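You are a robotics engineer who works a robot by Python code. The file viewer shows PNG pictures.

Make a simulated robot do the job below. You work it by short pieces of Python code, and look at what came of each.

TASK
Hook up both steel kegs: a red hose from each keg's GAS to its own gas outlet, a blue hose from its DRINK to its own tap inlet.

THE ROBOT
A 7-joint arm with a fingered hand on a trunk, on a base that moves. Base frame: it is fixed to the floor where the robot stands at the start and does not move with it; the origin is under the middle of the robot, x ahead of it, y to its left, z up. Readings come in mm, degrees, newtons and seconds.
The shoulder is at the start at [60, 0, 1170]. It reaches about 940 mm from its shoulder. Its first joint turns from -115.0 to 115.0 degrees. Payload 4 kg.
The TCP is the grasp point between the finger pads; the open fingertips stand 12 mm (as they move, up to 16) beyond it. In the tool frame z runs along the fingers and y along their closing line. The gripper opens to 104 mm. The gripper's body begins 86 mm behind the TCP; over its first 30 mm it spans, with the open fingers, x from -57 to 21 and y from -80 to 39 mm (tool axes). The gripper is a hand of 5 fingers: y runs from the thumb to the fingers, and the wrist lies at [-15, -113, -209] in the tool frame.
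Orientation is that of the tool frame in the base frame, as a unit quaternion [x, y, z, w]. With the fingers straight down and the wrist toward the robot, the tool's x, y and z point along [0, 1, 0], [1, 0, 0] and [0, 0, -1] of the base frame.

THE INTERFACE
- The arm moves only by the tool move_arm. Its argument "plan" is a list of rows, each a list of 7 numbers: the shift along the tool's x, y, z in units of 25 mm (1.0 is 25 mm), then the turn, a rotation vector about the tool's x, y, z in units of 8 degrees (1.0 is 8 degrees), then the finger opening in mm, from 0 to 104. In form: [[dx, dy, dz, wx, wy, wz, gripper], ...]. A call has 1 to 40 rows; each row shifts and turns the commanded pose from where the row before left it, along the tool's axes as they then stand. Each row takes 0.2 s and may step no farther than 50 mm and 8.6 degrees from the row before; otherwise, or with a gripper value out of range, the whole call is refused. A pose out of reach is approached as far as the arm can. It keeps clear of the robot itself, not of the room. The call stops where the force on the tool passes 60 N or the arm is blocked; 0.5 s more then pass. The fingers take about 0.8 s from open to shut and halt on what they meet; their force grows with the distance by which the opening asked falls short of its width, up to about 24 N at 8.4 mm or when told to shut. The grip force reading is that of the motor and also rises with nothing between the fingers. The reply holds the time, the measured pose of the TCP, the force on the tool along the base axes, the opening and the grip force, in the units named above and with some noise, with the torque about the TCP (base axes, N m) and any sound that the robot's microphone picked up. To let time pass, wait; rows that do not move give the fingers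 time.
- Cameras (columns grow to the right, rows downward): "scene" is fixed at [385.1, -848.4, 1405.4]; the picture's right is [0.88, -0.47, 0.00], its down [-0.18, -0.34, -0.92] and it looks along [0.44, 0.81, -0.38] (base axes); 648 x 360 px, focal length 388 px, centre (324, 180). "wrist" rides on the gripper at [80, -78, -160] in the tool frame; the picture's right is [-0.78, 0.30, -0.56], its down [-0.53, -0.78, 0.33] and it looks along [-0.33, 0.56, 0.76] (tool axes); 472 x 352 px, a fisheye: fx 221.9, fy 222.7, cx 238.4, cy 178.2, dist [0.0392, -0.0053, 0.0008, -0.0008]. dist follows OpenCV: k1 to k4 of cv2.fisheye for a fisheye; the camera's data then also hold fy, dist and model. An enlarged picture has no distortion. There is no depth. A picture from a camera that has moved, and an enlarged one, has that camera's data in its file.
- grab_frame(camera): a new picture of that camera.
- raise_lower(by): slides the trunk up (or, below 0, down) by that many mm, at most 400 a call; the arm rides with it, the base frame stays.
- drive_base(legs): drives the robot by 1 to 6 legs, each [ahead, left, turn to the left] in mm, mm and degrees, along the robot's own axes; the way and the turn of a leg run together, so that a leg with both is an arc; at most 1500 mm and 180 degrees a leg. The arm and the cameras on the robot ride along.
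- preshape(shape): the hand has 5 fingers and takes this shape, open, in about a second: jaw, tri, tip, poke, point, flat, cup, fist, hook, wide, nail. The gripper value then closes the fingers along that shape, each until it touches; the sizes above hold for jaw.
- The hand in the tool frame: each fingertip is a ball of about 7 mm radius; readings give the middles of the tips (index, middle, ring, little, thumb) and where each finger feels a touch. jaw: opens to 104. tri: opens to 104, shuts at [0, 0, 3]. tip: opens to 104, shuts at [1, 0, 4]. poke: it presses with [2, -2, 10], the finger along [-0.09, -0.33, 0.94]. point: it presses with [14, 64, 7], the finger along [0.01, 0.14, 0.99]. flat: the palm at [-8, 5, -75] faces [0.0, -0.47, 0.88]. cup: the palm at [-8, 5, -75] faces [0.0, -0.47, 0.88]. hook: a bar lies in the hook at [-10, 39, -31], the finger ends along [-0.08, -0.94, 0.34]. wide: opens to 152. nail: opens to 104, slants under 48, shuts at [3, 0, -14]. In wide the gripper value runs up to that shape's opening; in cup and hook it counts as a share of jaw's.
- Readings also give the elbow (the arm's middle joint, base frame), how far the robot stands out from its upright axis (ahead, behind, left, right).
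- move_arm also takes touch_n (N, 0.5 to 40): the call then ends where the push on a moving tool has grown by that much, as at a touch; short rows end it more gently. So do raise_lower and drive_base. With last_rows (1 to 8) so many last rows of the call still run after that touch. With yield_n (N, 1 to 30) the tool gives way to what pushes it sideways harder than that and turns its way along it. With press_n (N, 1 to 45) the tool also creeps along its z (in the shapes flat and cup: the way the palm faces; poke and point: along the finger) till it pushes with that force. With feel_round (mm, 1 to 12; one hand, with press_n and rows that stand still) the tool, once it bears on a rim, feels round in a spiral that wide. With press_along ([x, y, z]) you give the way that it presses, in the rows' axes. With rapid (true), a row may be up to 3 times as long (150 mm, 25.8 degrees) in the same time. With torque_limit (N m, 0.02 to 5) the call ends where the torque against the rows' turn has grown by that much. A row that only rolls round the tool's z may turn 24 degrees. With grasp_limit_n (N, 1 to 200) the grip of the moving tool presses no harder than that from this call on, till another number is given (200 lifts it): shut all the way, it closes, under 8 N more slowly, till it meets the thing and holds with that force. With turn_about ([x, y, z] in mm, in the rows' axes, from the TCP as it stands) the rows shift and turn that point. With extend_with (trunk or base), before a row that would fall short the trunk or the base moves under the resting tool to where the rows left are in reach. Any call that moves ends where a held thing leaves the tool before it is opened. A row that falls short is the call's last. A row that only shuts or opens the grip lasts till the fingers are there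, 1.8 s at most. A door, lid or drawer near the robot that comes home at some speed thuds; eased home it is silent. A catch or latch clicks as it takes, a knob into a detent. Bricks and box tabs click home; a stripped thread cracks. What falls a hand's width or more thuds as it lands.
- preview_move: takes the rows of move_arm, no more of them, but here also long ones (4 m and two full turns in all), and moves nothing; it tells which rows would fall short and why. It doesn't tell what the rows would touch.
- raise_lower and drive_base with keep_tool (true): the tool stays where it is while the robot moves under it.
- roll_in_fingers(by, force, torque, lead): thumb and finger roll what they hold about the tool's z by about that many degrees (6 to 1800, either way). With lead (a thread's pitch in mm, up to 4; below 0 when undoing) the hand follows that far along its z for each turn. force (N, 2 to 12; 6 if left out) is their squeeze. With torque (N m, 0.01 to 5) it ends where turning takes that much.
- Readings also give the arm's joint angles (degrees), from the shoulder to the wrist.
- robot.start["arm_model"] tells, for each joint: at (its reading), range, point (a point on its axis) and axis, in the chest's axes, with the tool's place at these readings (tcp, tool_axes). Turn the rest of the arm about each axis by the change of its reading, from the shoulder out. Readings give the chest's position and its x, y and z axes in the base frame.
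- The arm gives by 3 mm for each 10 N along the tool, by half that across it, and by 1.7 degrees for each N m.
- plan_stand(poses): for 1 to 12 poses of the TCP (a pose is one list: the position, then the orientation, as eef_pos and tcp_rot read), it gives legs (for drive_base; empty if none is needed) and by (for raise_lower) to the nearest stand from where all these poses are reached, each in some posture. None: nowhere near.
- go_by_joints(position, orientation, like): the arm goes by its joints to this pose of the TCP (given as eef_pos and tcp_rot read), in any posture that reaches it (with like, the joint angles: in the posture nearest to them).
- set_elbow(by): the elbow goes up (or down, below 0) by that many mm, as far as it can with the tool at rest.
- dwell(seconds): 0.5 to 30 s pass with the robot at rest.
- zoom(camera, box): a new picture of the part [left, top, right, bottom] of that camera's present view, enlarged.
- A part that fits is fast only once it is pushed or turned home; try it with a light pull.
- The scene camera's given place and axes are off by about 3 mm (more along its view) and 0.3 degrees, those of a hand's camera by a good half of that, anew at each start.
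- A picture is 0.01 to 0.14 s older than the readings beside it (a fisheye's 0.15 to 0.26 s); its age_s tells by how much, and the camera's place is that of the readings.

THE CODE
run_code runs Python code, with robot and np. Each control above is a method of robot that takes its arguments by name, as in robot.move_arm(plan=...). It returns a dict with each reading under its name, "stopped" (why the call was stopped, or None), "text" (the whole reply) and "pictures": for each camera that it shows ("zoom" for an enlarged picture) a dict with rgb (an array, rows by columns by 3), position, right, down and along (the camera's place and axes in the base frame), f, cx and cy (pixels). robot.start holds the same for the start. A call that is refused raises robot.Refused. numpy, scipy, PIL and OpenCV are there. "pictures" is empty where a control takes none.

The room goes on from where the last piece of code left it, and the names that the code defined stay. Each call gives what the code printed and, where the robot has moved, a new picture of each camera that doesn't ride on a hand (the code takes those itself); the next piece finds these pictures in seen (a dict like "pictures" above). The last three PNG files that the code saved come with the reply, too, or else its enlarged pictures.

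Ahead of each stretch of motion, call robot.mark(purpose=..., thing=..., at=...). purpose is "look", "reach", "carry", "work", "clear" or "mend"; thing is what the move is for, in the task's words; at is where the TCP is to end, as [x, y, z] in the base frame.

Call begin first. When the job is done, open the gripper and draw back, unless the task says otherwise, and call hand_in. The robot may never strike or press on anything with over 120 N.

Request:
begin()

```text
The code runs in /workdir/runs/start0.
clock: 0.0
eef_pos: [446.0, -175.4, 1237.0]
tcp_rot: [0.707, 0.707, 0.0, 0.001]
force: [-0.8, -0.6, 0.6]
torque: [-0.01, 0.01, -0.01]
gripper_width: 103.4
gripper_force: 0.2
shape: jaw
fingertips: [[5.5, 57.8, 2.6], [-10.6, 58.8, 4.4], [-28.3, 59.0, 0.3], [-43.6, 57.0, -19.2], [0.4, -59.4, 2.2]]
joint angles: [14.1, -1.7, -20.4, 103.6, 26.0, 49.3, -46.8]
elbow: [49.7, 4.6, 1519.4]
trunk travel left (down, up): [-750.0, 240.0]
robot x, y, heading: [0.3, -1.0, -0.3]
stands out: [523.0, 276.0, 276.0, 276.0]
chest position: [0.7, -0.1, 1169.4]
chest axes: [[1.0, 0.0, -0.0006], [0.0, 1.0, -0.0002], [0.0006, 0.0002, 1.0]]
at 0 s; pictures: scene
```

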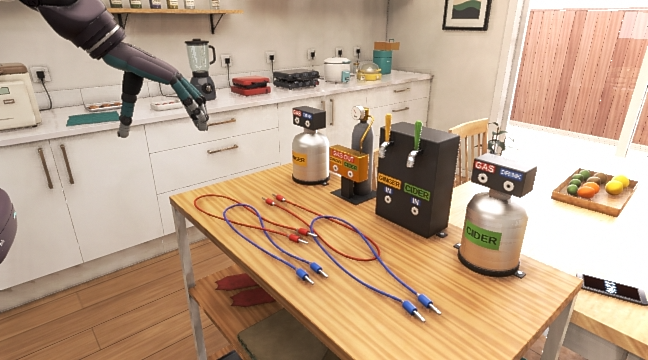

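```python
print(robot.start.keys())
for k,v in robot.start.items():
    if k not in('pictures','text'): print(k,v)
from PIL import Image
import cv2
def save(p,name):
    Image.fromarray(np.asarray(p['rgb']).astype(np.uint8)).save(name)
s=robot.start['pictures']['scene']
print({k:v for k,v in s.items() if k!='rgb'})
z1=robot.zoom(camera='scene',box=[270,90,420,210]);print(z1['text'])
z2=robot.zoom(camera='scene',box=[360,110,560,290])
z3=robot.zoom(camera='scene',box=[180,170,460,335])
for i,z in enumerate([z1,z2,z3]):
    p=z['pictures']['zoom'];print({k:v for k,v in p.items() if k!='rgb'},p['rgb'].shape);save(p,f'z{i}.png')
```

```text
dict_keys(['stopped', 'text', 'clock', 'eef_pos', 'tcp_rot', 'force', 'torque', 'gripper_width', 'gripper_force', 'shape', 'fingertips', 'joint angles', 'elbow', 'trunk travel left (down, up)', 'robot x, y, heading', 'stands out', 'chest position', 'chest axes', 'pictures', 'arm_model'])
stopped None
clock 0.0
eef_pos [446.0, -175.4, 1237.0]
tcp_rot [0.707, 0.707, 0.0, 0.001]
force [-0.8, -0.6, 0.6]
torque [-0.01, 0.01, -0.01]
gripper_width 103.4
gripper_force 0.2
shape jaw
fingertips [[5.5, 57.8, 2.6], [-10.6, 58.8, 4.4], [-28.3, 59.0, 0.3], [-43.6, 57.0, -19.2], [0.4, -59.4, 2.2]]
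joint angles [14.1, -1.7, -20.4, 103.6, 26.0, 49.3, -46.8]
elbow [49.7, 4.6, 1519.4]
trunk travel left (down, up) [-750.0, 240.0]
robot x, y, heading [0.3, -1.0, -0.3]
stands out [523.0, 276.0, 276.0, 276.0]
chest position [0.7, -0.1, 1169.4]
chest axes [[1.0, 0.0, -0.0006], [0.0, 1.0, -0.0002], [0.0006, 0.0002, 1.0]]
arm_model {'at': [14.14, -1.68, -20.36, 103.62, 26.03, 49.27, -46.75], 'range': [[-112.0, 112.0], [-18.0, 155.0], [-147.0, 147.0], [2.0, 152.0], [-164.0, 164.0], [-115.0, 115.0], [-172.0, 172.0]], 'point': [[59.3, -0.2, -99.8], [59.2, -0.3, 0.2], [56.2, 0.5, 105.1], [49.1, 2.2, 350.0], [139.5, -59.7, 326.7], [331.7, -191.0, 277.1], [373.8, -191.0, 221.2]], 'axis': [[0.0006, 0.0002, -1.0], [0.2443, 0.9697, 0.0004], [-0.0291, 0.0069, 0.9996], [0.5662, 0.8242, 0.0107], [0.8074, -0.552, -0.2083], [0.5815, 0.685, 0.4388], [0.6022, 0.0002, -0.7983]], 'slides': [False, False, False, False, False, False, False], 'tcp': [445.2, -176.0, 67.9], 'tool_axes': [[0.0, 1.0, 0.0002], [1.0, 0.0, 0.0005], [0.0005, 0.0002, -1.0]]}
{'position': array([ 385.1, -848.4, 1405.4]), 'right': array([ 0.8819, -0.4715,  0.    ]), 'down': array([-0.1808, -0.3381, -0.9236]), 'along': array([ 0.4355,  0.8145, -0.3834]), 'f': 388.4, 'cx': 324.0, 'cy': 180.0, 'age_s': 0.036}
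3.00 times; it has an f, cx and cy of its own
{'position': array([ 385.1, -848.4, 1405.4]), 'right': array([ 0.8819, -0.4715,  0.    ]), 'down': array([-0.1808, -0.3381, -0.9236]), 'along': array([ 0.4355,  0.8145, -0.3834]), 'f': 1165.3, 'cx': 261.0, 'cy': 270.0, 'age_s': 0.036} (360, 648, 3)
{'position': array([ 385.1, -848.4, 1405.4]), 'right': array([ 0.8819, -0.4715,  0.    ]), 'down': array([-0.1808, -0.3381, -0.9236]), 'along': array([ 0.4355,  0.8145, -0.3834]), 'f': 776.9, 'cx': 52.0, 'cy': 140.0, 'age_s': 0.036} (360, 648, 3)
{'position': array([ 385.1, -848.4, 1405.4]), 'right': array([ 0.8819, -0.4715,  0.    ]), 'down': array([-0.1808, -0.3381, -0.9236]), 'along': array([ 0.4355,  0.8145, -0.3834]), 'f': 847.5, 'cx': 332.7, 'cy': 21.8, 'age_s': 0.036} (360, 648, 3)
at 0 s; pictures: z0.png, z1.png, z2.png
```

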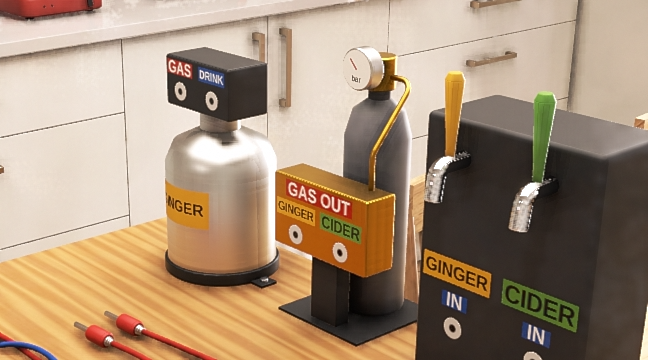

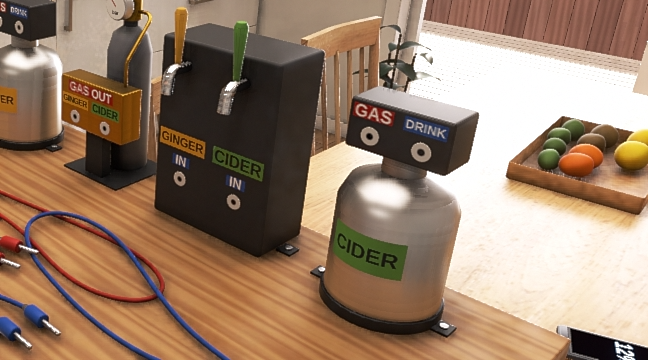

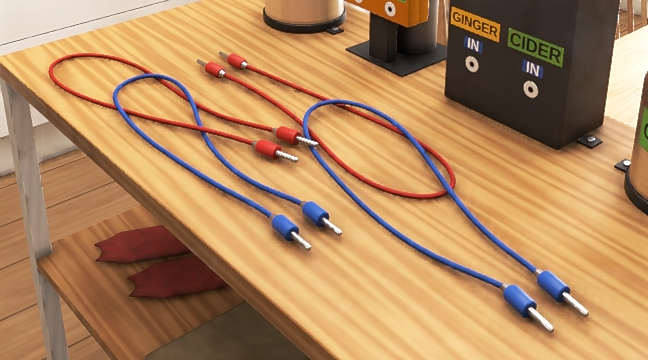

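```python
w=robot.grab_frame(camera='wrist');print(w['text'])
W0=w['pictures']['wrist'];print({k:v for k,v in W0.items() if k!='rgb'})
Image.fromarray(W0['rgb']).resize((944,704),Image.LANCZOS).save('w0.png')
def zs(cam,box,name,scale=2):
    z=robot.zoom(camera=cam,box=box);p=z['pictures']['zoom']
    im=Image.fromarray(p['rgb']);im=im.resize((im.width*scale,im.height*scale),Image.BICUBIC);im.save(name);return p
zA=zs('scene',[250,185,358,245],'a.png')
zB=zs('scene',[270,240,378,300],'b.png')
```

```text
taken
{'position': array([ 369.9,  -95.3, 1397.6]), 'right': array([ 0.2985, -0.7755,  0.5563]), 'down': array([-0.7772, -0.5359, -0.33  ]), 'along': array([ 0.554 , -0.3339, -0.7627]), 'f': 221.9, 'cx': 238.4, 'cy': 178.2, 'fy': 222.7, 'dist': array([ 0.0392, -0.0053,  0.0008, -0.0008]), 'model': 'fisheye', 'age_s': 0.248}
at 0 s; pictures: w0.png, a.png, b.png
```

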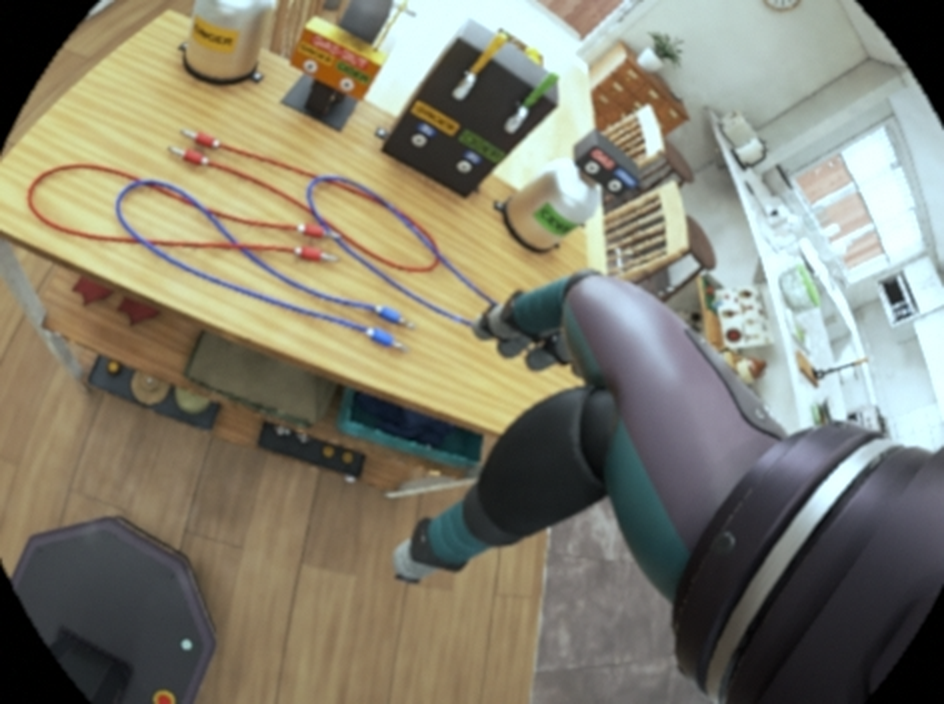

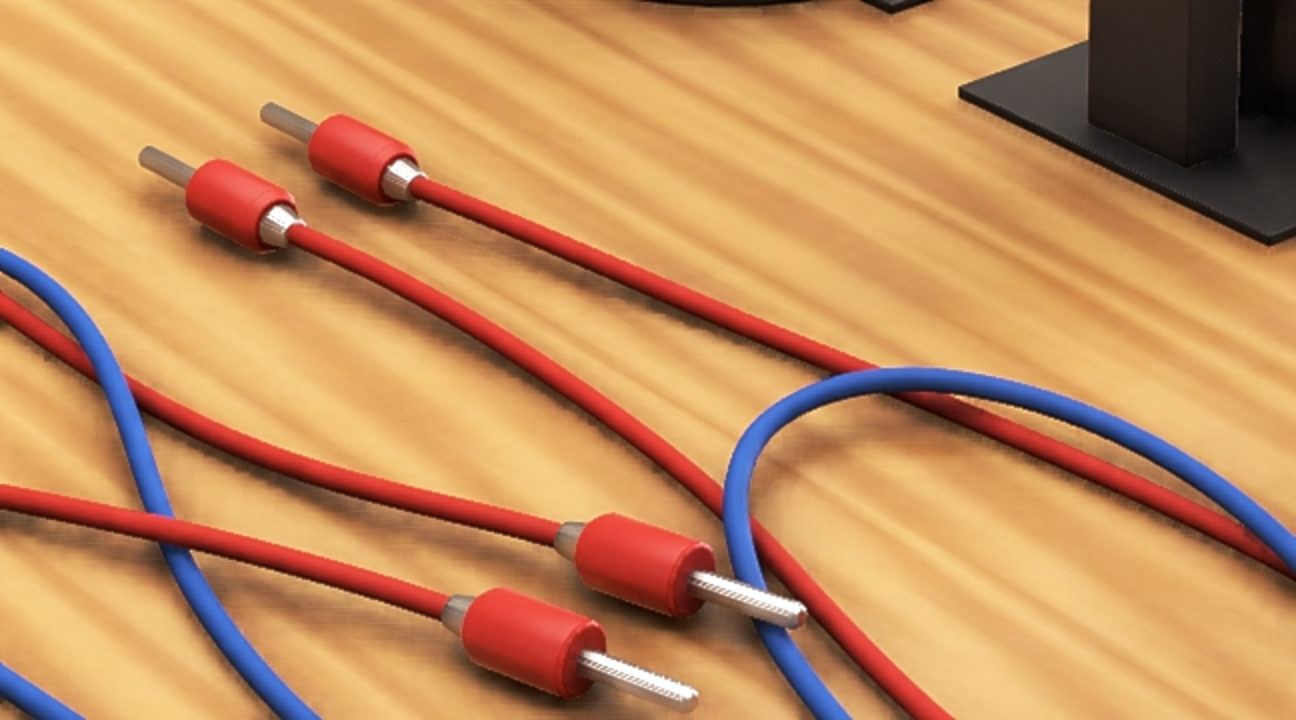

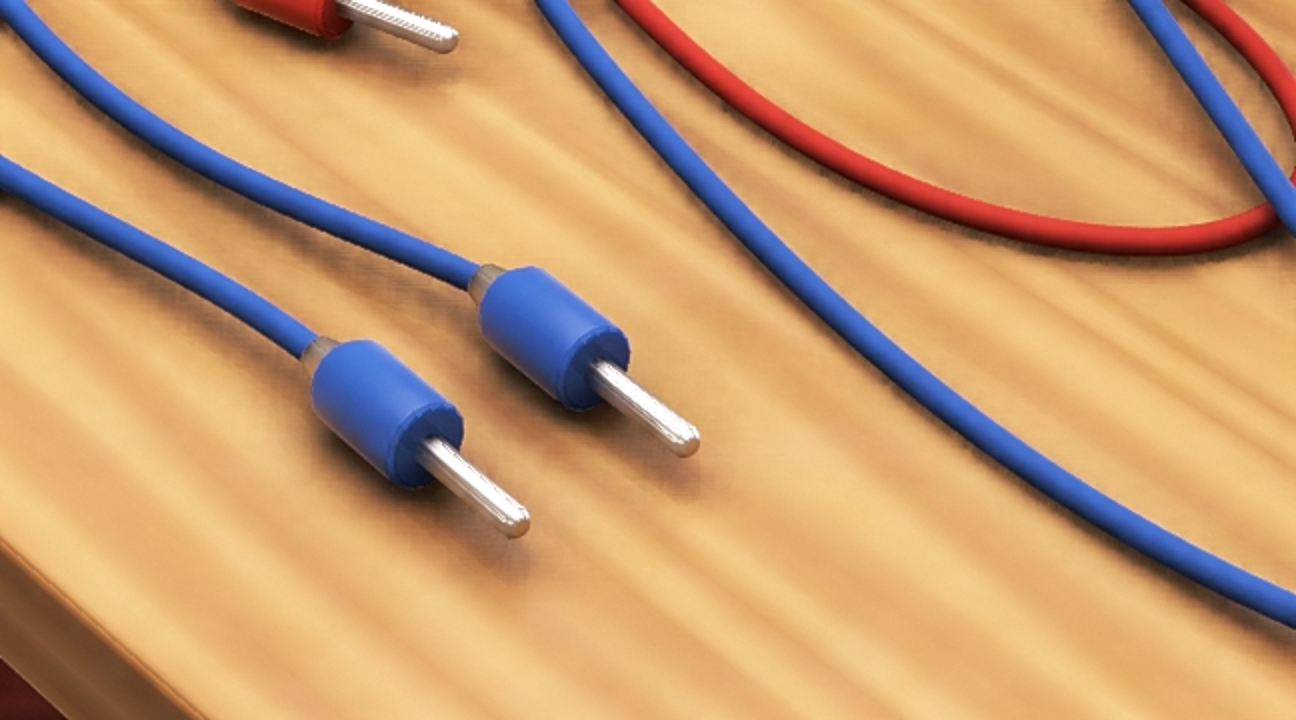

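```python
def ray(p,u,v):
    if p.get('model')=='fisheye':
        K=np.array([[p['f'],0,p['cx']],[0,p['fy'],p['cy']],[0,0,1]])
        xd=(u-p['cx'])/p['f'];yd=(v-p['cy'])/p['fy'];td=np.hypot(xd,yd);t=td;k=p['dist']
        for _ in range(20): t=td/(1+k[0]*t**2+k[1]*t**4+k[2]*t**6+k[3]*t**8)
        d=np.array([xd/max(td,1e-9)*np.sin(t),yd/max(td,1e-9)*np.sin(t),np.cos(t)])
    else:
        d=np.array([(u-p['cx'])/p['f'],(v-p['cy'])/p.get('fy',p['f']),1])
    d=d[0]*p['right']+d[1]*p['down']+d[2]*p['along']
    return np.array(p['position'],float),d/np.linalg.norm(d)
def proj(p,X):
    d=np.asarray(X,float)-p['position'];x,y,z=d@p['right'],d@p['down'],d@p['along']
    if p.get('model')=='fisheye':
        r=np.hypot(x,y);t=np.arctan2(r,z);k=p['dist'];td=t*(1+k[0]*t**2+k[1]*t**4+k[2]*t**6+k[3]*t**8)
        return np.array([p['cx']+p['f']*td*x/r,p['cy']+p['fy']*td*y/r])
    return np.array([p['cx']+p['f']*x/z,p['cy']+p.get('fy',p['f'])*y/z])
def tri(rays):
    A=np.zeros((3,3));b=np.zeros(3)
    for o,d in rays:
        M=np.eye(3)-np.outer(d,d);A+=M;b+=M@o
    X=np.linalg.solve(A,b)
    return X,[round(float(np.linalg.norm(np.cross(X-o,d))),2) for o,d in rays]
def onz(r,z):
    o,d=r;return o+d*(z-o[2])/d[2]
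np.set_printoptions(precision=2,suppress=True)
sG=zs('scene',[270,90,378,150],'a.png')
sM=zs('scene',[300,140,408,200],'b.png')
sT=zs('scene',[350,165,458,225],'c.png')
```

```text
at 0 s; pictures: a.png, b.png, c.png
```

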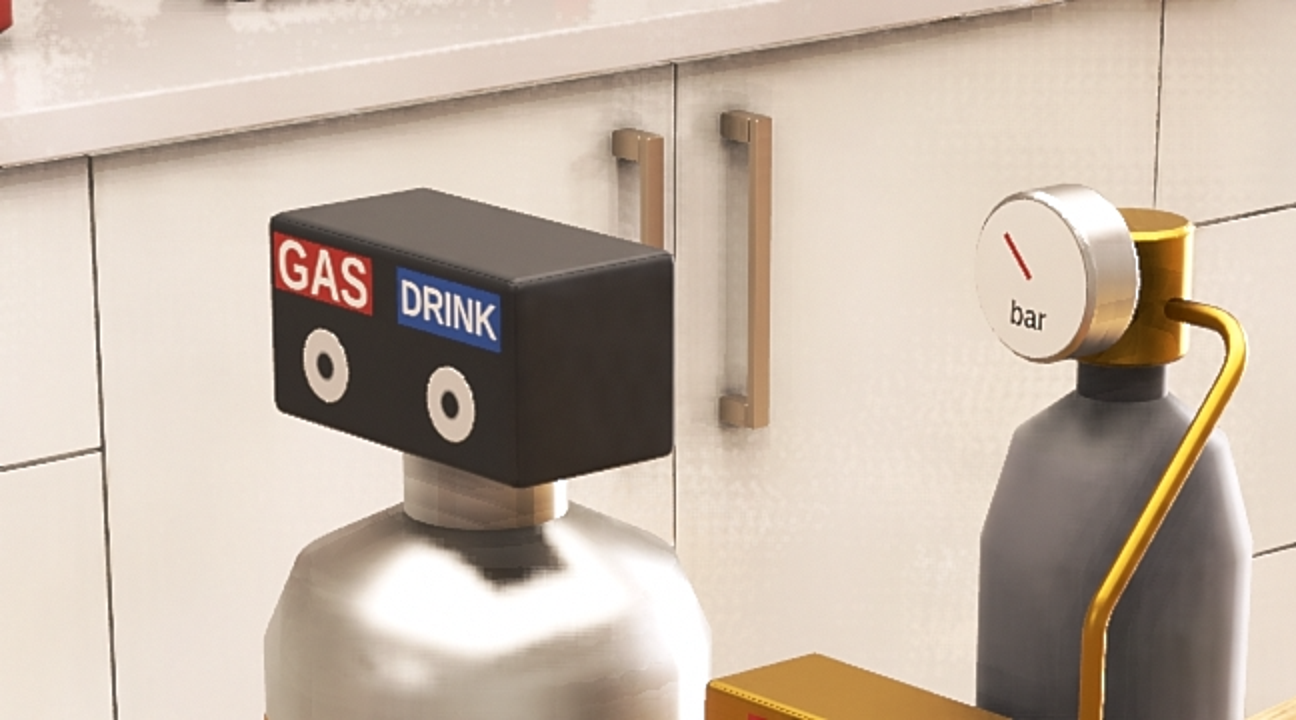

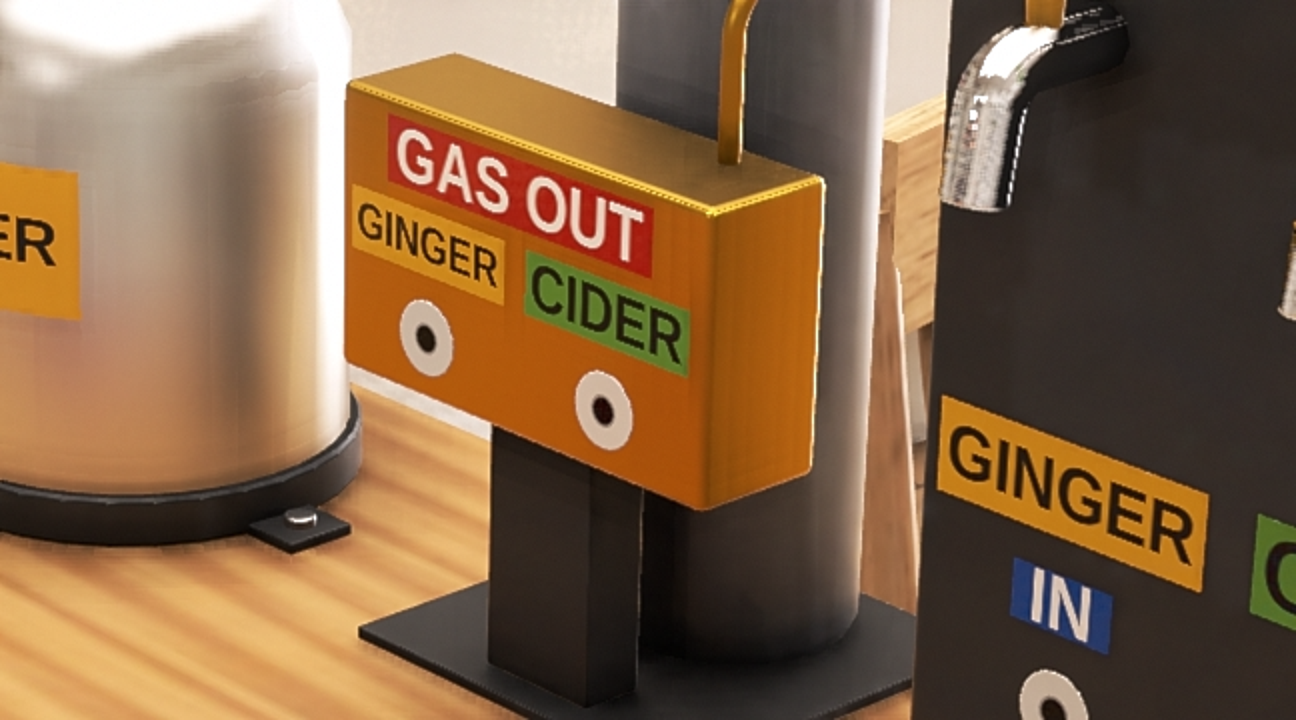

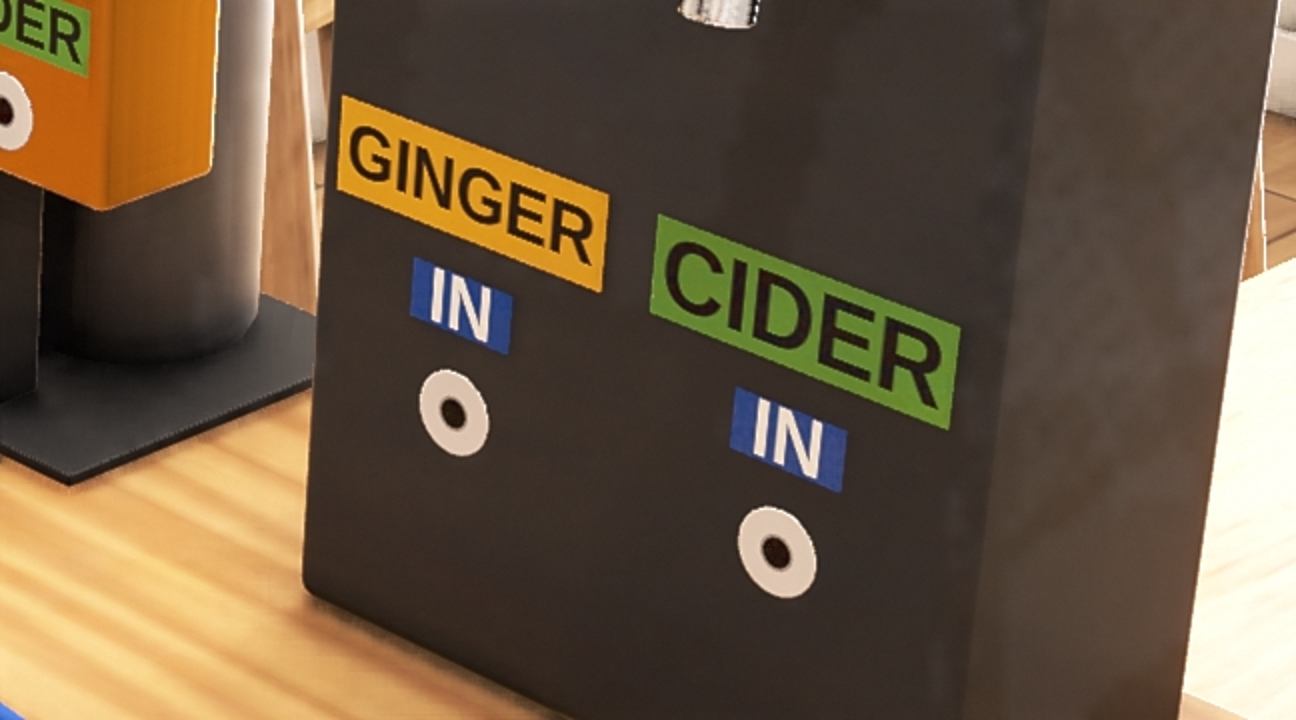

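```python
sC=zs('scene',[445,140,553,200],'a.png')
zC=zs('scene',[370,275,478,335],'b.png')
zD=zs('scene',[185,180,293,240],'c.png')
```

```text
at 0 s; pictures: a.png, b.png, c.png
```

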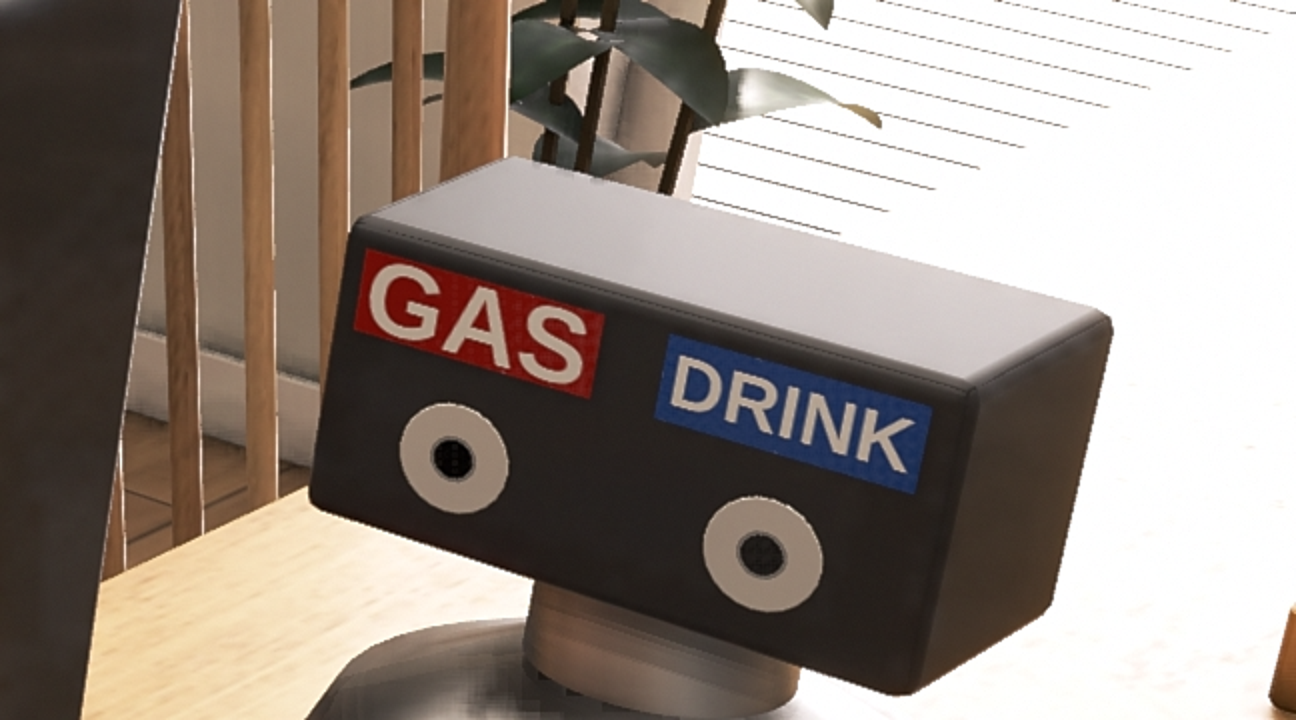

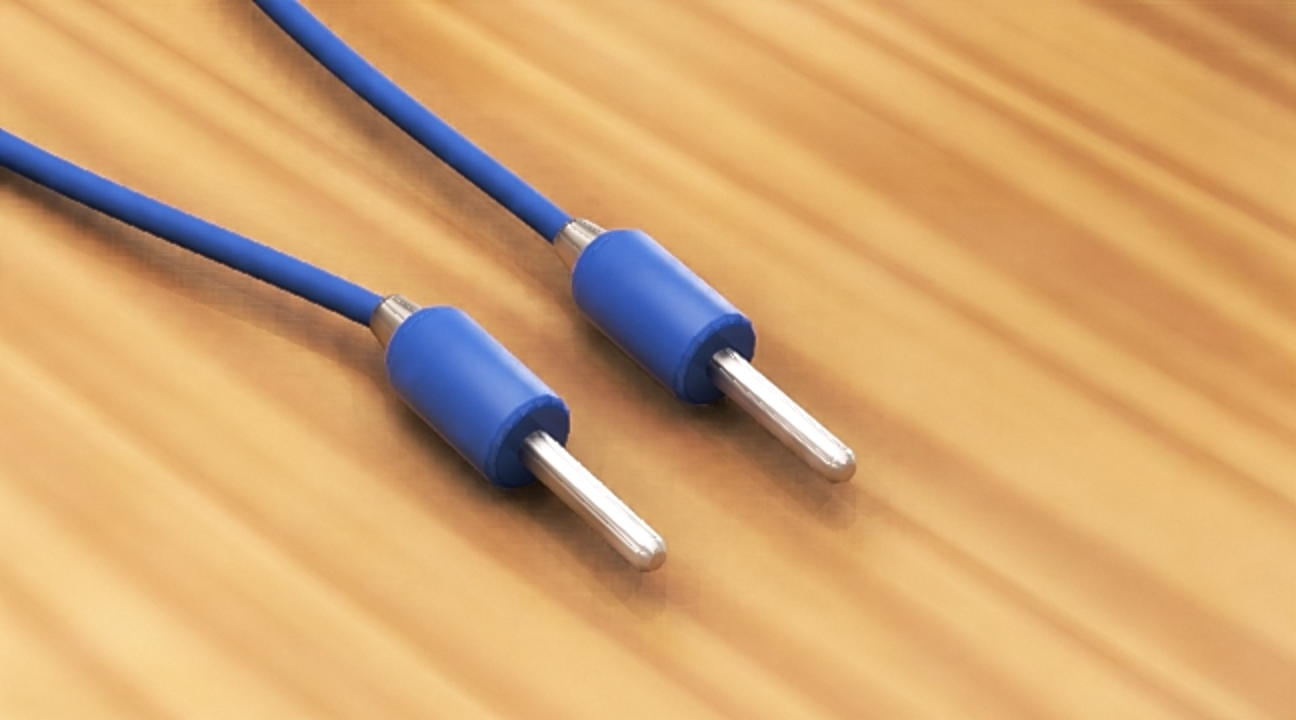

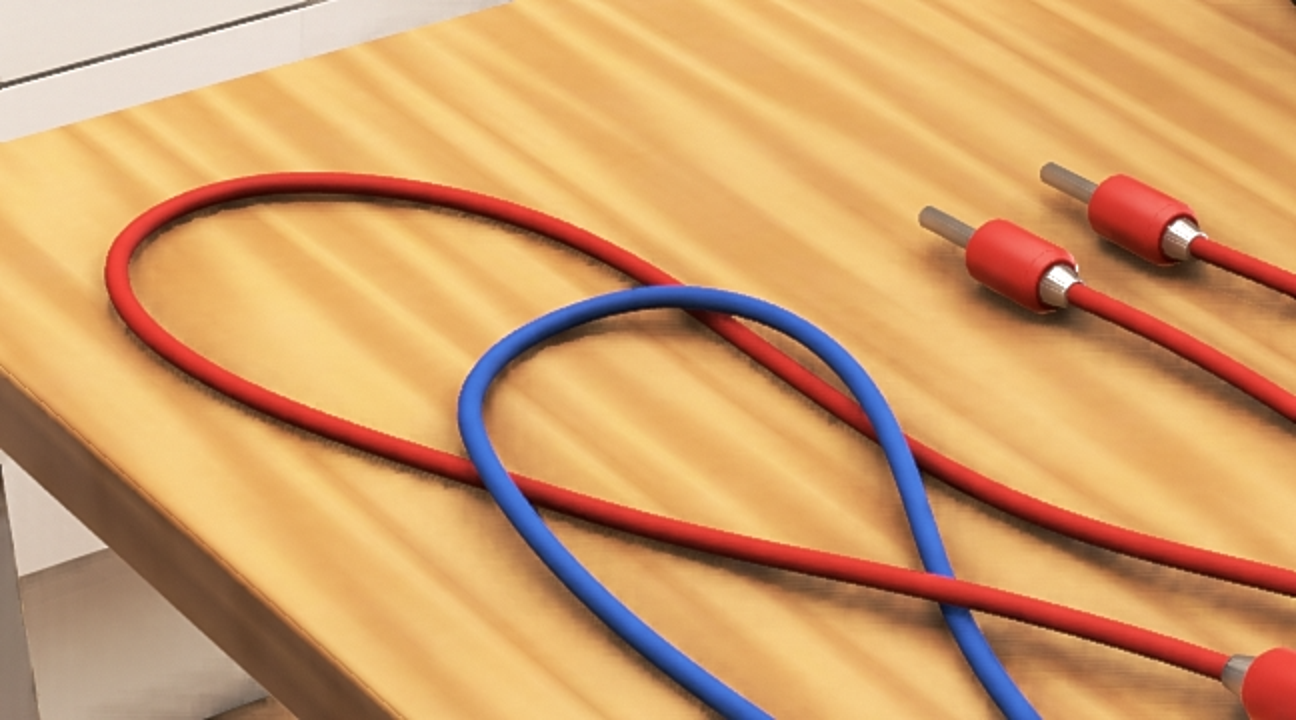

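```python
wM=zs('wrist',[130,0,250,90],'a.png')
wC=zs('wrist',[245,50,335,117],'b.png')
wP=zs('wrist',[70,55,230,180],'c.png')
for p in (wM,wC,wP): print({k:v for k,v in p.items() if k!='rgb'},p['rgb'].shape)
```

```text
{'position': array([ 369.9,  -95.3, 1397.6]), 'right': array([ 0.3 , -0.78,  0.56]), 'down': array([-0.78, -0.54, -0.33]), 'along': array([ 0.55, -0.33, -0.76]), 'f': 640.9, 'cx': 430.2, 'cy': 721.7, 'age_s': 0.248} (472, 472, 3)
{'position': array([ 369.9,  -95.3, 1397.6]), 'right': array([ 0.3 , -0.78,  0.56]), 'down': array([-0.78, -0.54, -0.33]), 'along': array([ 0.55, -0.33, -0.76]), 'f': 970.3, 'cx': -29.8, 'cy': 704.0, 'age_s': 0.248} (472, 472, 3)
{'position': array([ 369.9,  -95.3, 1397.6]), 'right': array([ 0.3 , -0.78,  0.56]), 'down': array([-0.78, -0.54, -0.33]), 'along': array([ 0.55, -0.33, -0.76]), 'f': 468.6, 'cx': 489.5, 'cy': 412.1, 'age_s': 0.248} (472, 472, 3)
at 0 s; pictures: a.png, b.png, c.png
```

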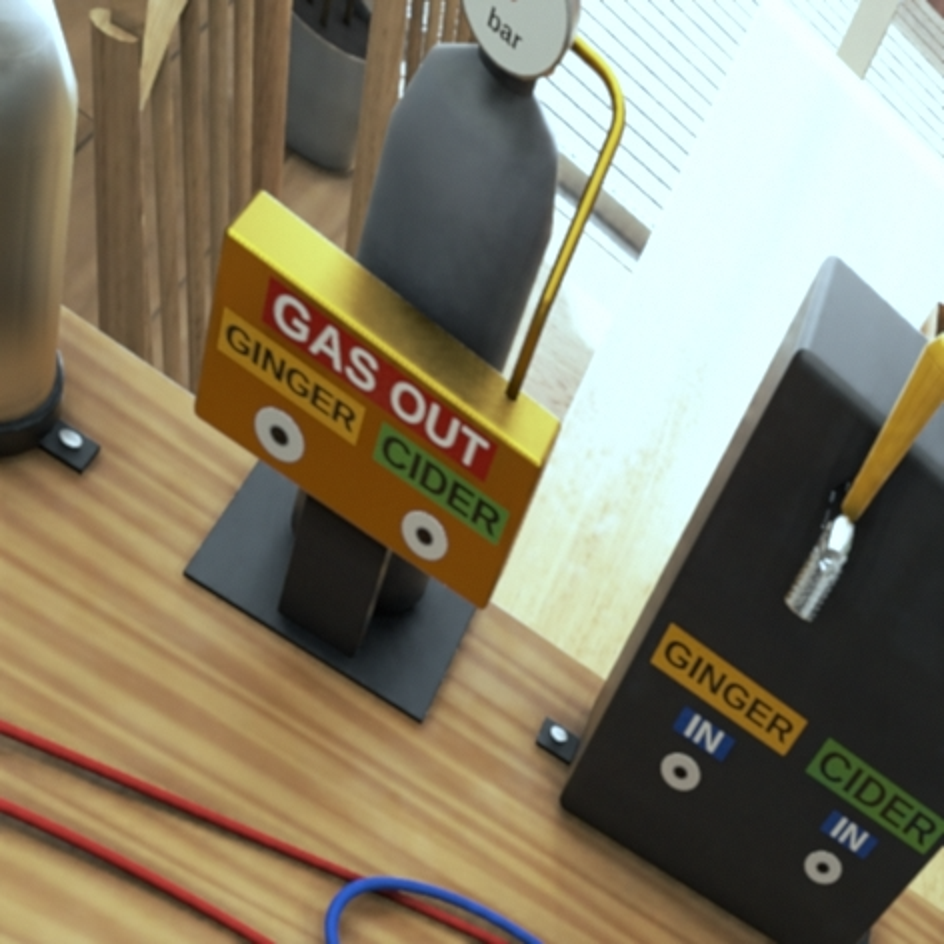

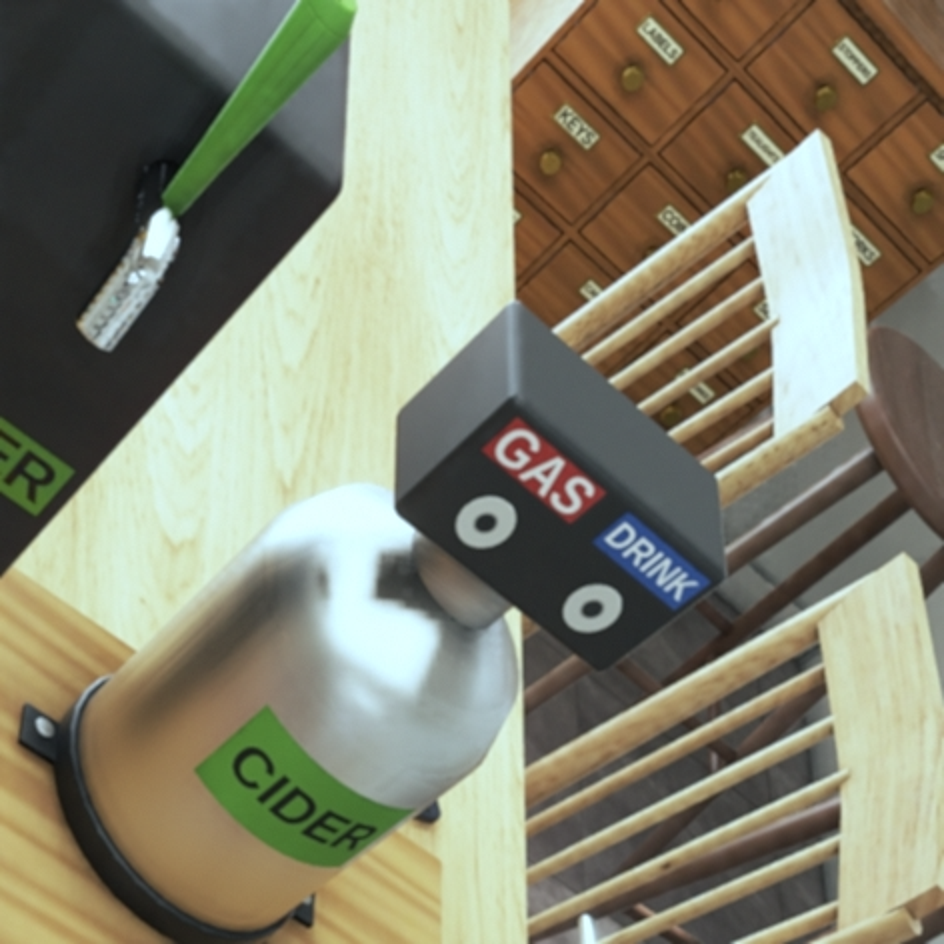

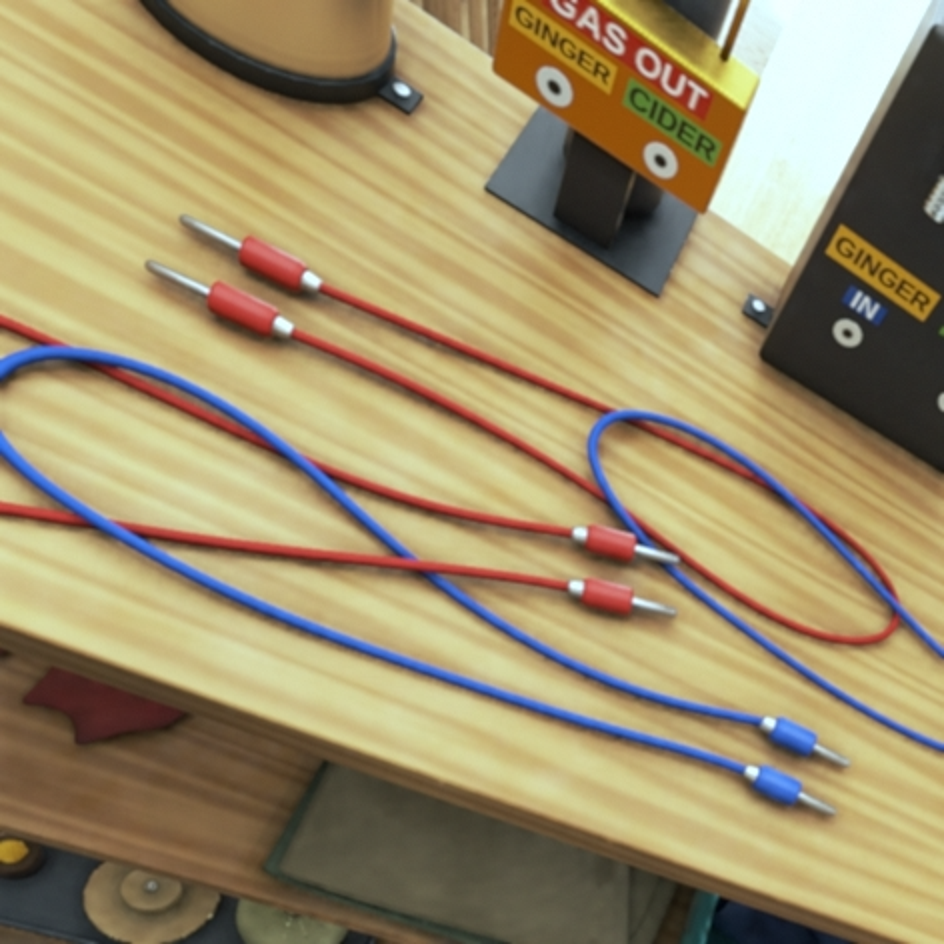

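```python
def R2(p,u,v,s=2): # pixel in a picture upscaled s times
    return ray(p,(u+.5)/s-.5,(v+.5)/s-.5)
def T(name,*a):
    X,e=tri([R2(p,u,v) for p,u,v in a]);print(name,X,e);return X
S={}
S['mG']=T('mG',(sM,426.5,338),(wM,279.5,434))
S['mC']=T('mC',(sM,603.5,410),(wM,424.5,535))
S['tG']=T('tG',(sT,454,412),(wM,680,771.5))
S['tC']=T('tC',(sT,777,552),(wM,822.5,867))
S['cG']=T('cG',(sC,454,458),(wC,486,522))
S['cD']=T('cD',(sC,762.5,554),(wC,592.5,608.5))
T('plate corner',(sM,360,630),(wM,186,572))
T('plate corner2',(sT,68,482),(wM,421,718))
T('screw',(sM,301,516),(wM,70,438))
T('tapbox corner',(sT,306,590),(wM,563,803))
T('R1a tip',(zA,141,155),(wP,147,264));T('R1a rear',(zA,295,234),(wP,292,331))
T('R1b tip',(zA,263,111),(wP,182,219));T('R1b rear',(zA,417,185),(wP,320,287))
T('R2a tip',(zA,696,701),(wP,675,613));T('R2a rear',(zA,448,607),(wP,569,586))
T('R2b tip',(zA,805,619),(wP,678,560));T('R2b rear',(zA,560,536),(wP,574,534))
T('B1a tip',(zB,525,529),(wP,834,812));T('B1a rear',(zB,312,349),(wP,745,770))
T('B1b tip',(zB,695,448),(wP,848,764));T('B1b rear',(zB,478,277),(wP,762,721))
```

```text
mG [964.35 158.2  963.61] [1.1, 1.1]
mC [979.25  92.82 963.01] [1.19, 1.19]
tG [1013.16  -55.69  931.88] [1.32, 1.32]
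tC [1033.83 -146.77  931.06] [1.23, 1.23]
cG [1070.59 -311.68 1077.72] [1.55, 1.55]
cD [1083.13 -368.26 1077.44] [1.58, 1.58]
plate corner [959.13 183.94 869.46] [0.75, 0.75]
plate corner2 [987.11  67.85 867.01] [0.09, 0.09]
screw [978.71 255.47 872.84] [1.18, 1.18]
tapbox corner [1006.33  -12.    867.6 ] [0.12, 0.12]
R1a tip [739.77 236.38 877.29] [0.29, 0.29]
R1a rear [759.42 175.46 875.66] [0.18, 0.18]
R1b tip [777.99 246.65 877.47] [0.07, 0.07]
R1b rear [797.07 185.32 876.48] [0.43, 0.43]
R2a tip [753.17 -71.62 872.29] [0.68, 0.68]
R2a rear [720.94 -14.84 875.65] [0.42, 0.42]
R2b tip [788.79 -53.93 873.48] [0.31, 0.31]
R2b rear [755.44   1.92 875.59] [0.2, 0.2]
B1a tip [ 693.39 -224.01  870.54] [0.1, 0.1]
B1a rear [ 680.59 -159.69  874.06] [0.45, 0.45]
B1b tip [ 731.93 -217.77  870.62] [0.24, 0.24]
B1b rear [ 719.04 -153.23  873.88] [0.27, 0.27]
at 0 s; pictures: none, as the robot has not moved
```

```python
for z in (1075,1077.6,1080):
    a=onz(R2(sG,325.5,365.5),z);b=onz(R2(sG,450.5,404),z);print(z,a,b,np.linalg.norm(a-b),np.degrees(np.arctan2(b[0]-a[0],a[1]-b[1])))
S['gG']=onz(R2(sG,325.5,365.5),1077.6);S['gD']=onz(R2(sG,450.5,404),1077.6)
yaw=np.radians(12.75);N=np.array([np.cos(yaw),np.sin(yaw),0]);L=np.array([-np.sin(yaw),np.cos(yaw),0]);U=np.array([0,0,1.])
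def tf(X): return np.array([X@N,X@L,X[2]])
for k in S: print(k,S[k],tf(S[k]))
# table corners
for uv in [(169,197),(583,279),(300,360),(500,360),(170,205)]: X=onz(ray(s,*uv),865);print(uv,X,tf(X))
# B2 plugs
for nm,uv,z in [('B2a tip',(660,562),870.6),('B2a rear',(382,311),874),('B2b tip',(850,471),870.6),('B2b rear',(565,232),874)]:
    X=onz(R2(zC,*uv),z);print(nm,X)
# sizes
X=onz(R2(zC,528,441),873);d=(X-zC['position'])@zC['along'];print('mm per px2',d/zC['f']/2)
print('front',X,'rearface',onz(R2(zC,424,347),874))
X=S['cG'];d=(X-sC['position'])@sC['along'];print('mm per px2 at cG',d/sC['f']/2)
# hoses traced in z2 (zoom 3)
p3=z3['pictures']['zoom']
H={'R1':[(225,73),(260,92),(295,117),(320,148),(345,172),(380,190),(420,197),(448,191),(453,178),(438,156),(400,131),(350,108),(300,88),(247,66)],
'R2':[(253,145),(200,131),(140,115),(90,100),(60,85),(51,70),(62,58),(90,54),(130,64),(170,88),(205,109),(240,122),(275,130)],
'B1':[(271,216),(230,194),(185,166),(145,136),(120,110),(116,93),(130,78),(155,75),(180,85),(193,105),(205,137),(228,167),(265,189),(301,204)],
'B2':[(503,288),(460,268),(410,239),(365,205),(330,168),(308,133),(308,113),(325,101),(355,103),(390,119),(420,143),(445,178),(465,210),(500,243),(535,270)]}
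for k,v in H.items():
    P=np.array([onz(ray(p3,*uv),869) for uv in v]);H[k]=P;print(k,np.linalg.norm(np.diff(P,axis=0),axis=1).sum())
for a,b in [('gG','mG'),('cG','mC'),('gD','tG'),('cD','tC')]: print(a,b,np.linalg.norm(S[a]-S[b]))
# top view of table
def topview(p,name,z=869):
    nn=np.arange(1250,550,-1.);ll=np.arange(450,-750,-1.)
    G=nn[:,None,None]*N+ll[None,:,None]*L+np.array([0,0,z])
    d=G-p['position'];zz=d@p['along'];mx=(p['cx']+p['f']*(d@p['right'])/zz).astype(np.float32);my=(p['cy']+p['f']*(d@p['down'])/zz).astype(np.float32)
    im=cv2.remap(p['rgb'],mx,my,cv2.INTER_CUBIC)
    for n_ in range(600,1250,100): cv2.line(im,(0,1250-n_),(1199,1250-n_),(0,0,0),1);cv2.putText(im,str(n_),(2,1250-n_-3),0,.5,(255,255,255),1)
    for l_ in range(-700,450,100): cv2.line(im,(450-l_,0),(450-l_,699),(0,0,0),1);cv2.putText(im,str(l_),(450-l_+2,695),0,.5,(255,255,255),1)
    for k in S: t=tf(S[k]);cv2.circle(im,(int(450-t[1]),int(1250-t[0])),5,(0,255,0),-1);cv2.putText(im,k,(int(450-t[1]),int(1240-t[0])),0,.5,(0,255,0),1)
    Image.fromarray(im).save(name)
topview(s,'top.png')
```

```text
1075 [ 934.74  380.44 1075.  ] [ 947.28  322.39 1075.  ] 59.38842859211182 12.19261281911029
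1077.6 [ 930.41  370.77 1077.6 ] [ 942.86  313.18 1077.6 ] 58.9210862363628 12.192612819110424
1080 [ 926.42  361.84 1080.  ] [ 938.77  304.67 1080.  ] 58.48969329259458 12.192612819110376
mG [964.35 158.2  963.61] [975.49 -58.54 963.61]
mC [979.25  92.82 963.01] [ 975.59 -125.58  963.01]
tG [1013.16  -55.69  931.88] [ 975.89 -277.92  931.88]
tC [1033.83 -146.77  931.06] [ 975.94 -371.31  931.06]
cG [1070.59 -311.68 1077.72] [ 975.41 -540.27 1077.72]
cD [1083.13 -368.26 1077.44] [ 975.14 -598.22 1077.44]
gG [ 930.41  370.77 1077.6 ] [ 989.3   156.29 1077.6 ]
gD [ 942.86  313.18 1077.6 ] [ 988.72   97.37 1077.6 ]
(169, 197) [481.55 411.18 865.  ] [560.42 294.76 865.  ]
(583, 279) [1238.73 -486.94  865.  ] [1100.72 -748.32  865.  ]
(300, 360) [ 583.04 -390.91  865.  ] [ 482.39 -509.94  865.  ]
(500, 360) [ 885.48 -552.6   865.  ] [ 741.68 -734.4   865.  ]
(170, 205) [475.63 347.09 865.  ] [540.51 233.56 865.  ]
B2a tip [ 829.48 -426.43  870.6 ]
B2a rear [ 825.44 -361.32  874.  ]
B2b tip [ 870.94 -425.2   870.6 ]
B2b rear [ 866.52 -360.05  874.  ]
mm per px2 0.1639854144732973
front [ 827.21 -396.95  873.  ] rearface [ 825.94 -371.82  874.  ]
mm per px2 at cG 0.18478608410972477
R1 879.0525096575876
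R2 844.3572223620112
B1 852.5472184708686
B2 873.2994177967557
gG mG 243.58380604232352
cG mC 430.2592562565182
gD tG 402.7868965806706
cD tC 270.0263341404877
at 0 s; pictures: top.png
```

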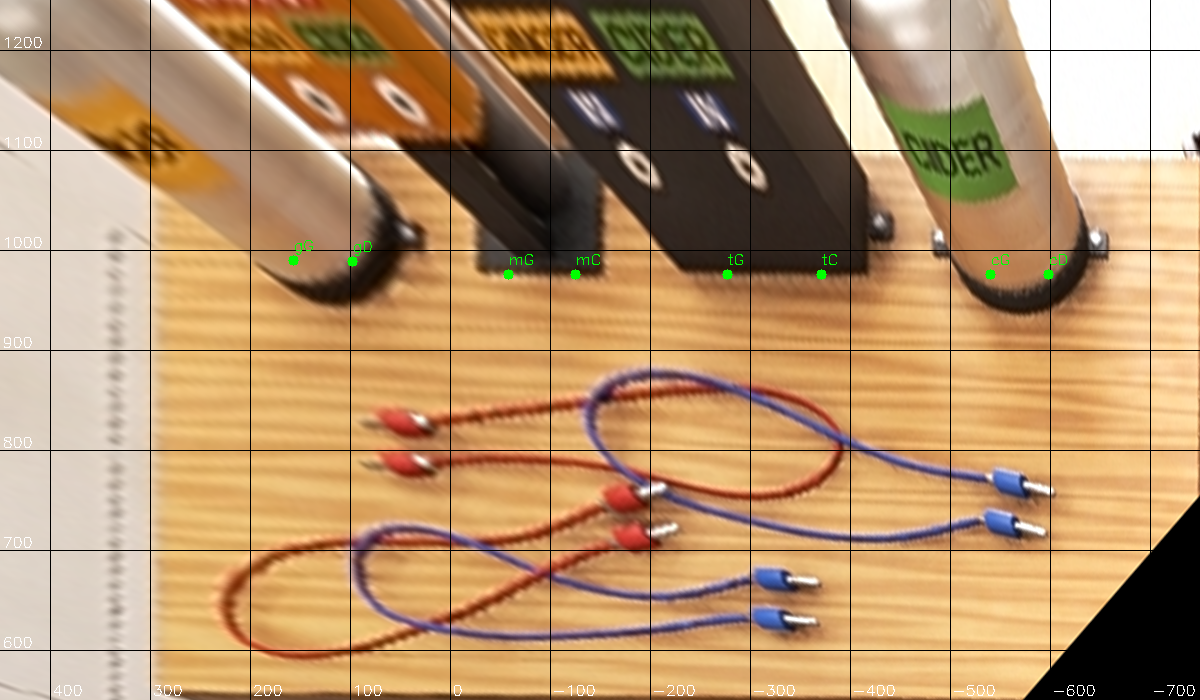

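```python
def onN(r,n):
    o,d=r;return o+d*(n-o@N)/(d@N)
S['gG']=onN(R2(sG,325.5,365.5),975.5);S['gD']=onN(R2(sG,450.5,404),975.5);print(tf(S['gG']),tf(S['gD']))
robot.mark(purpose='reach',thing='blue hose',at=[868,-384,875])
r=robot.preshape(shape='tip');print(r['text'])
hS=zs('scene',[60,20,240,150],'a.png')
W1=robot.grab_frame(camera='wrist')['pictures']['wrist'];Image.fromarray(W1['rgb']).resize((944,704),Image.LANCZOS).save('b.png')
```

```text
[ 975.5   137.88 1083.25] [ 975.5    80.68 1083.02]
clock: 0.9
eef_pos: [446.0, -175.3, 1237.2]
tcp_rot: [0.707, 0.707, -0.001, 0.0]
force: [-0.8, 0.0, 1.3]
torque: [0.02, 0.0, -0.02]
gripper_width: 98.5
gripper_force: 0.0
shape: tip
fingertips: [[0.0, 58.5, 2.2], [-9.2, -2.9, -41.7], [-25.0, -7.3, -52.7], [-37.1, -8.8, -54.8], [0.4, -59.4, 2.2]]
joint angles: [14.1, -1.7, -20.3, 103.6, 25.9, 49.3, -46.6]
elbow: [49.7, 4.6, 1519.4]
trunk travel left (down, up): [-750.0, 240.0]
robot x, y, heading: [0.3, -1.0, -0.3]
stands out: [514.0, 276.0, 276.0, 276.0]
chest position: [0.6, -0.1, 1169.4]
chest axes: [[1.0, 0.0, -0.0006], [0.0, 1.0, -0.0002], [0.0006, 0.0002, 1.0]]
at 1 s; pictures: scene, a.png, b.png
```

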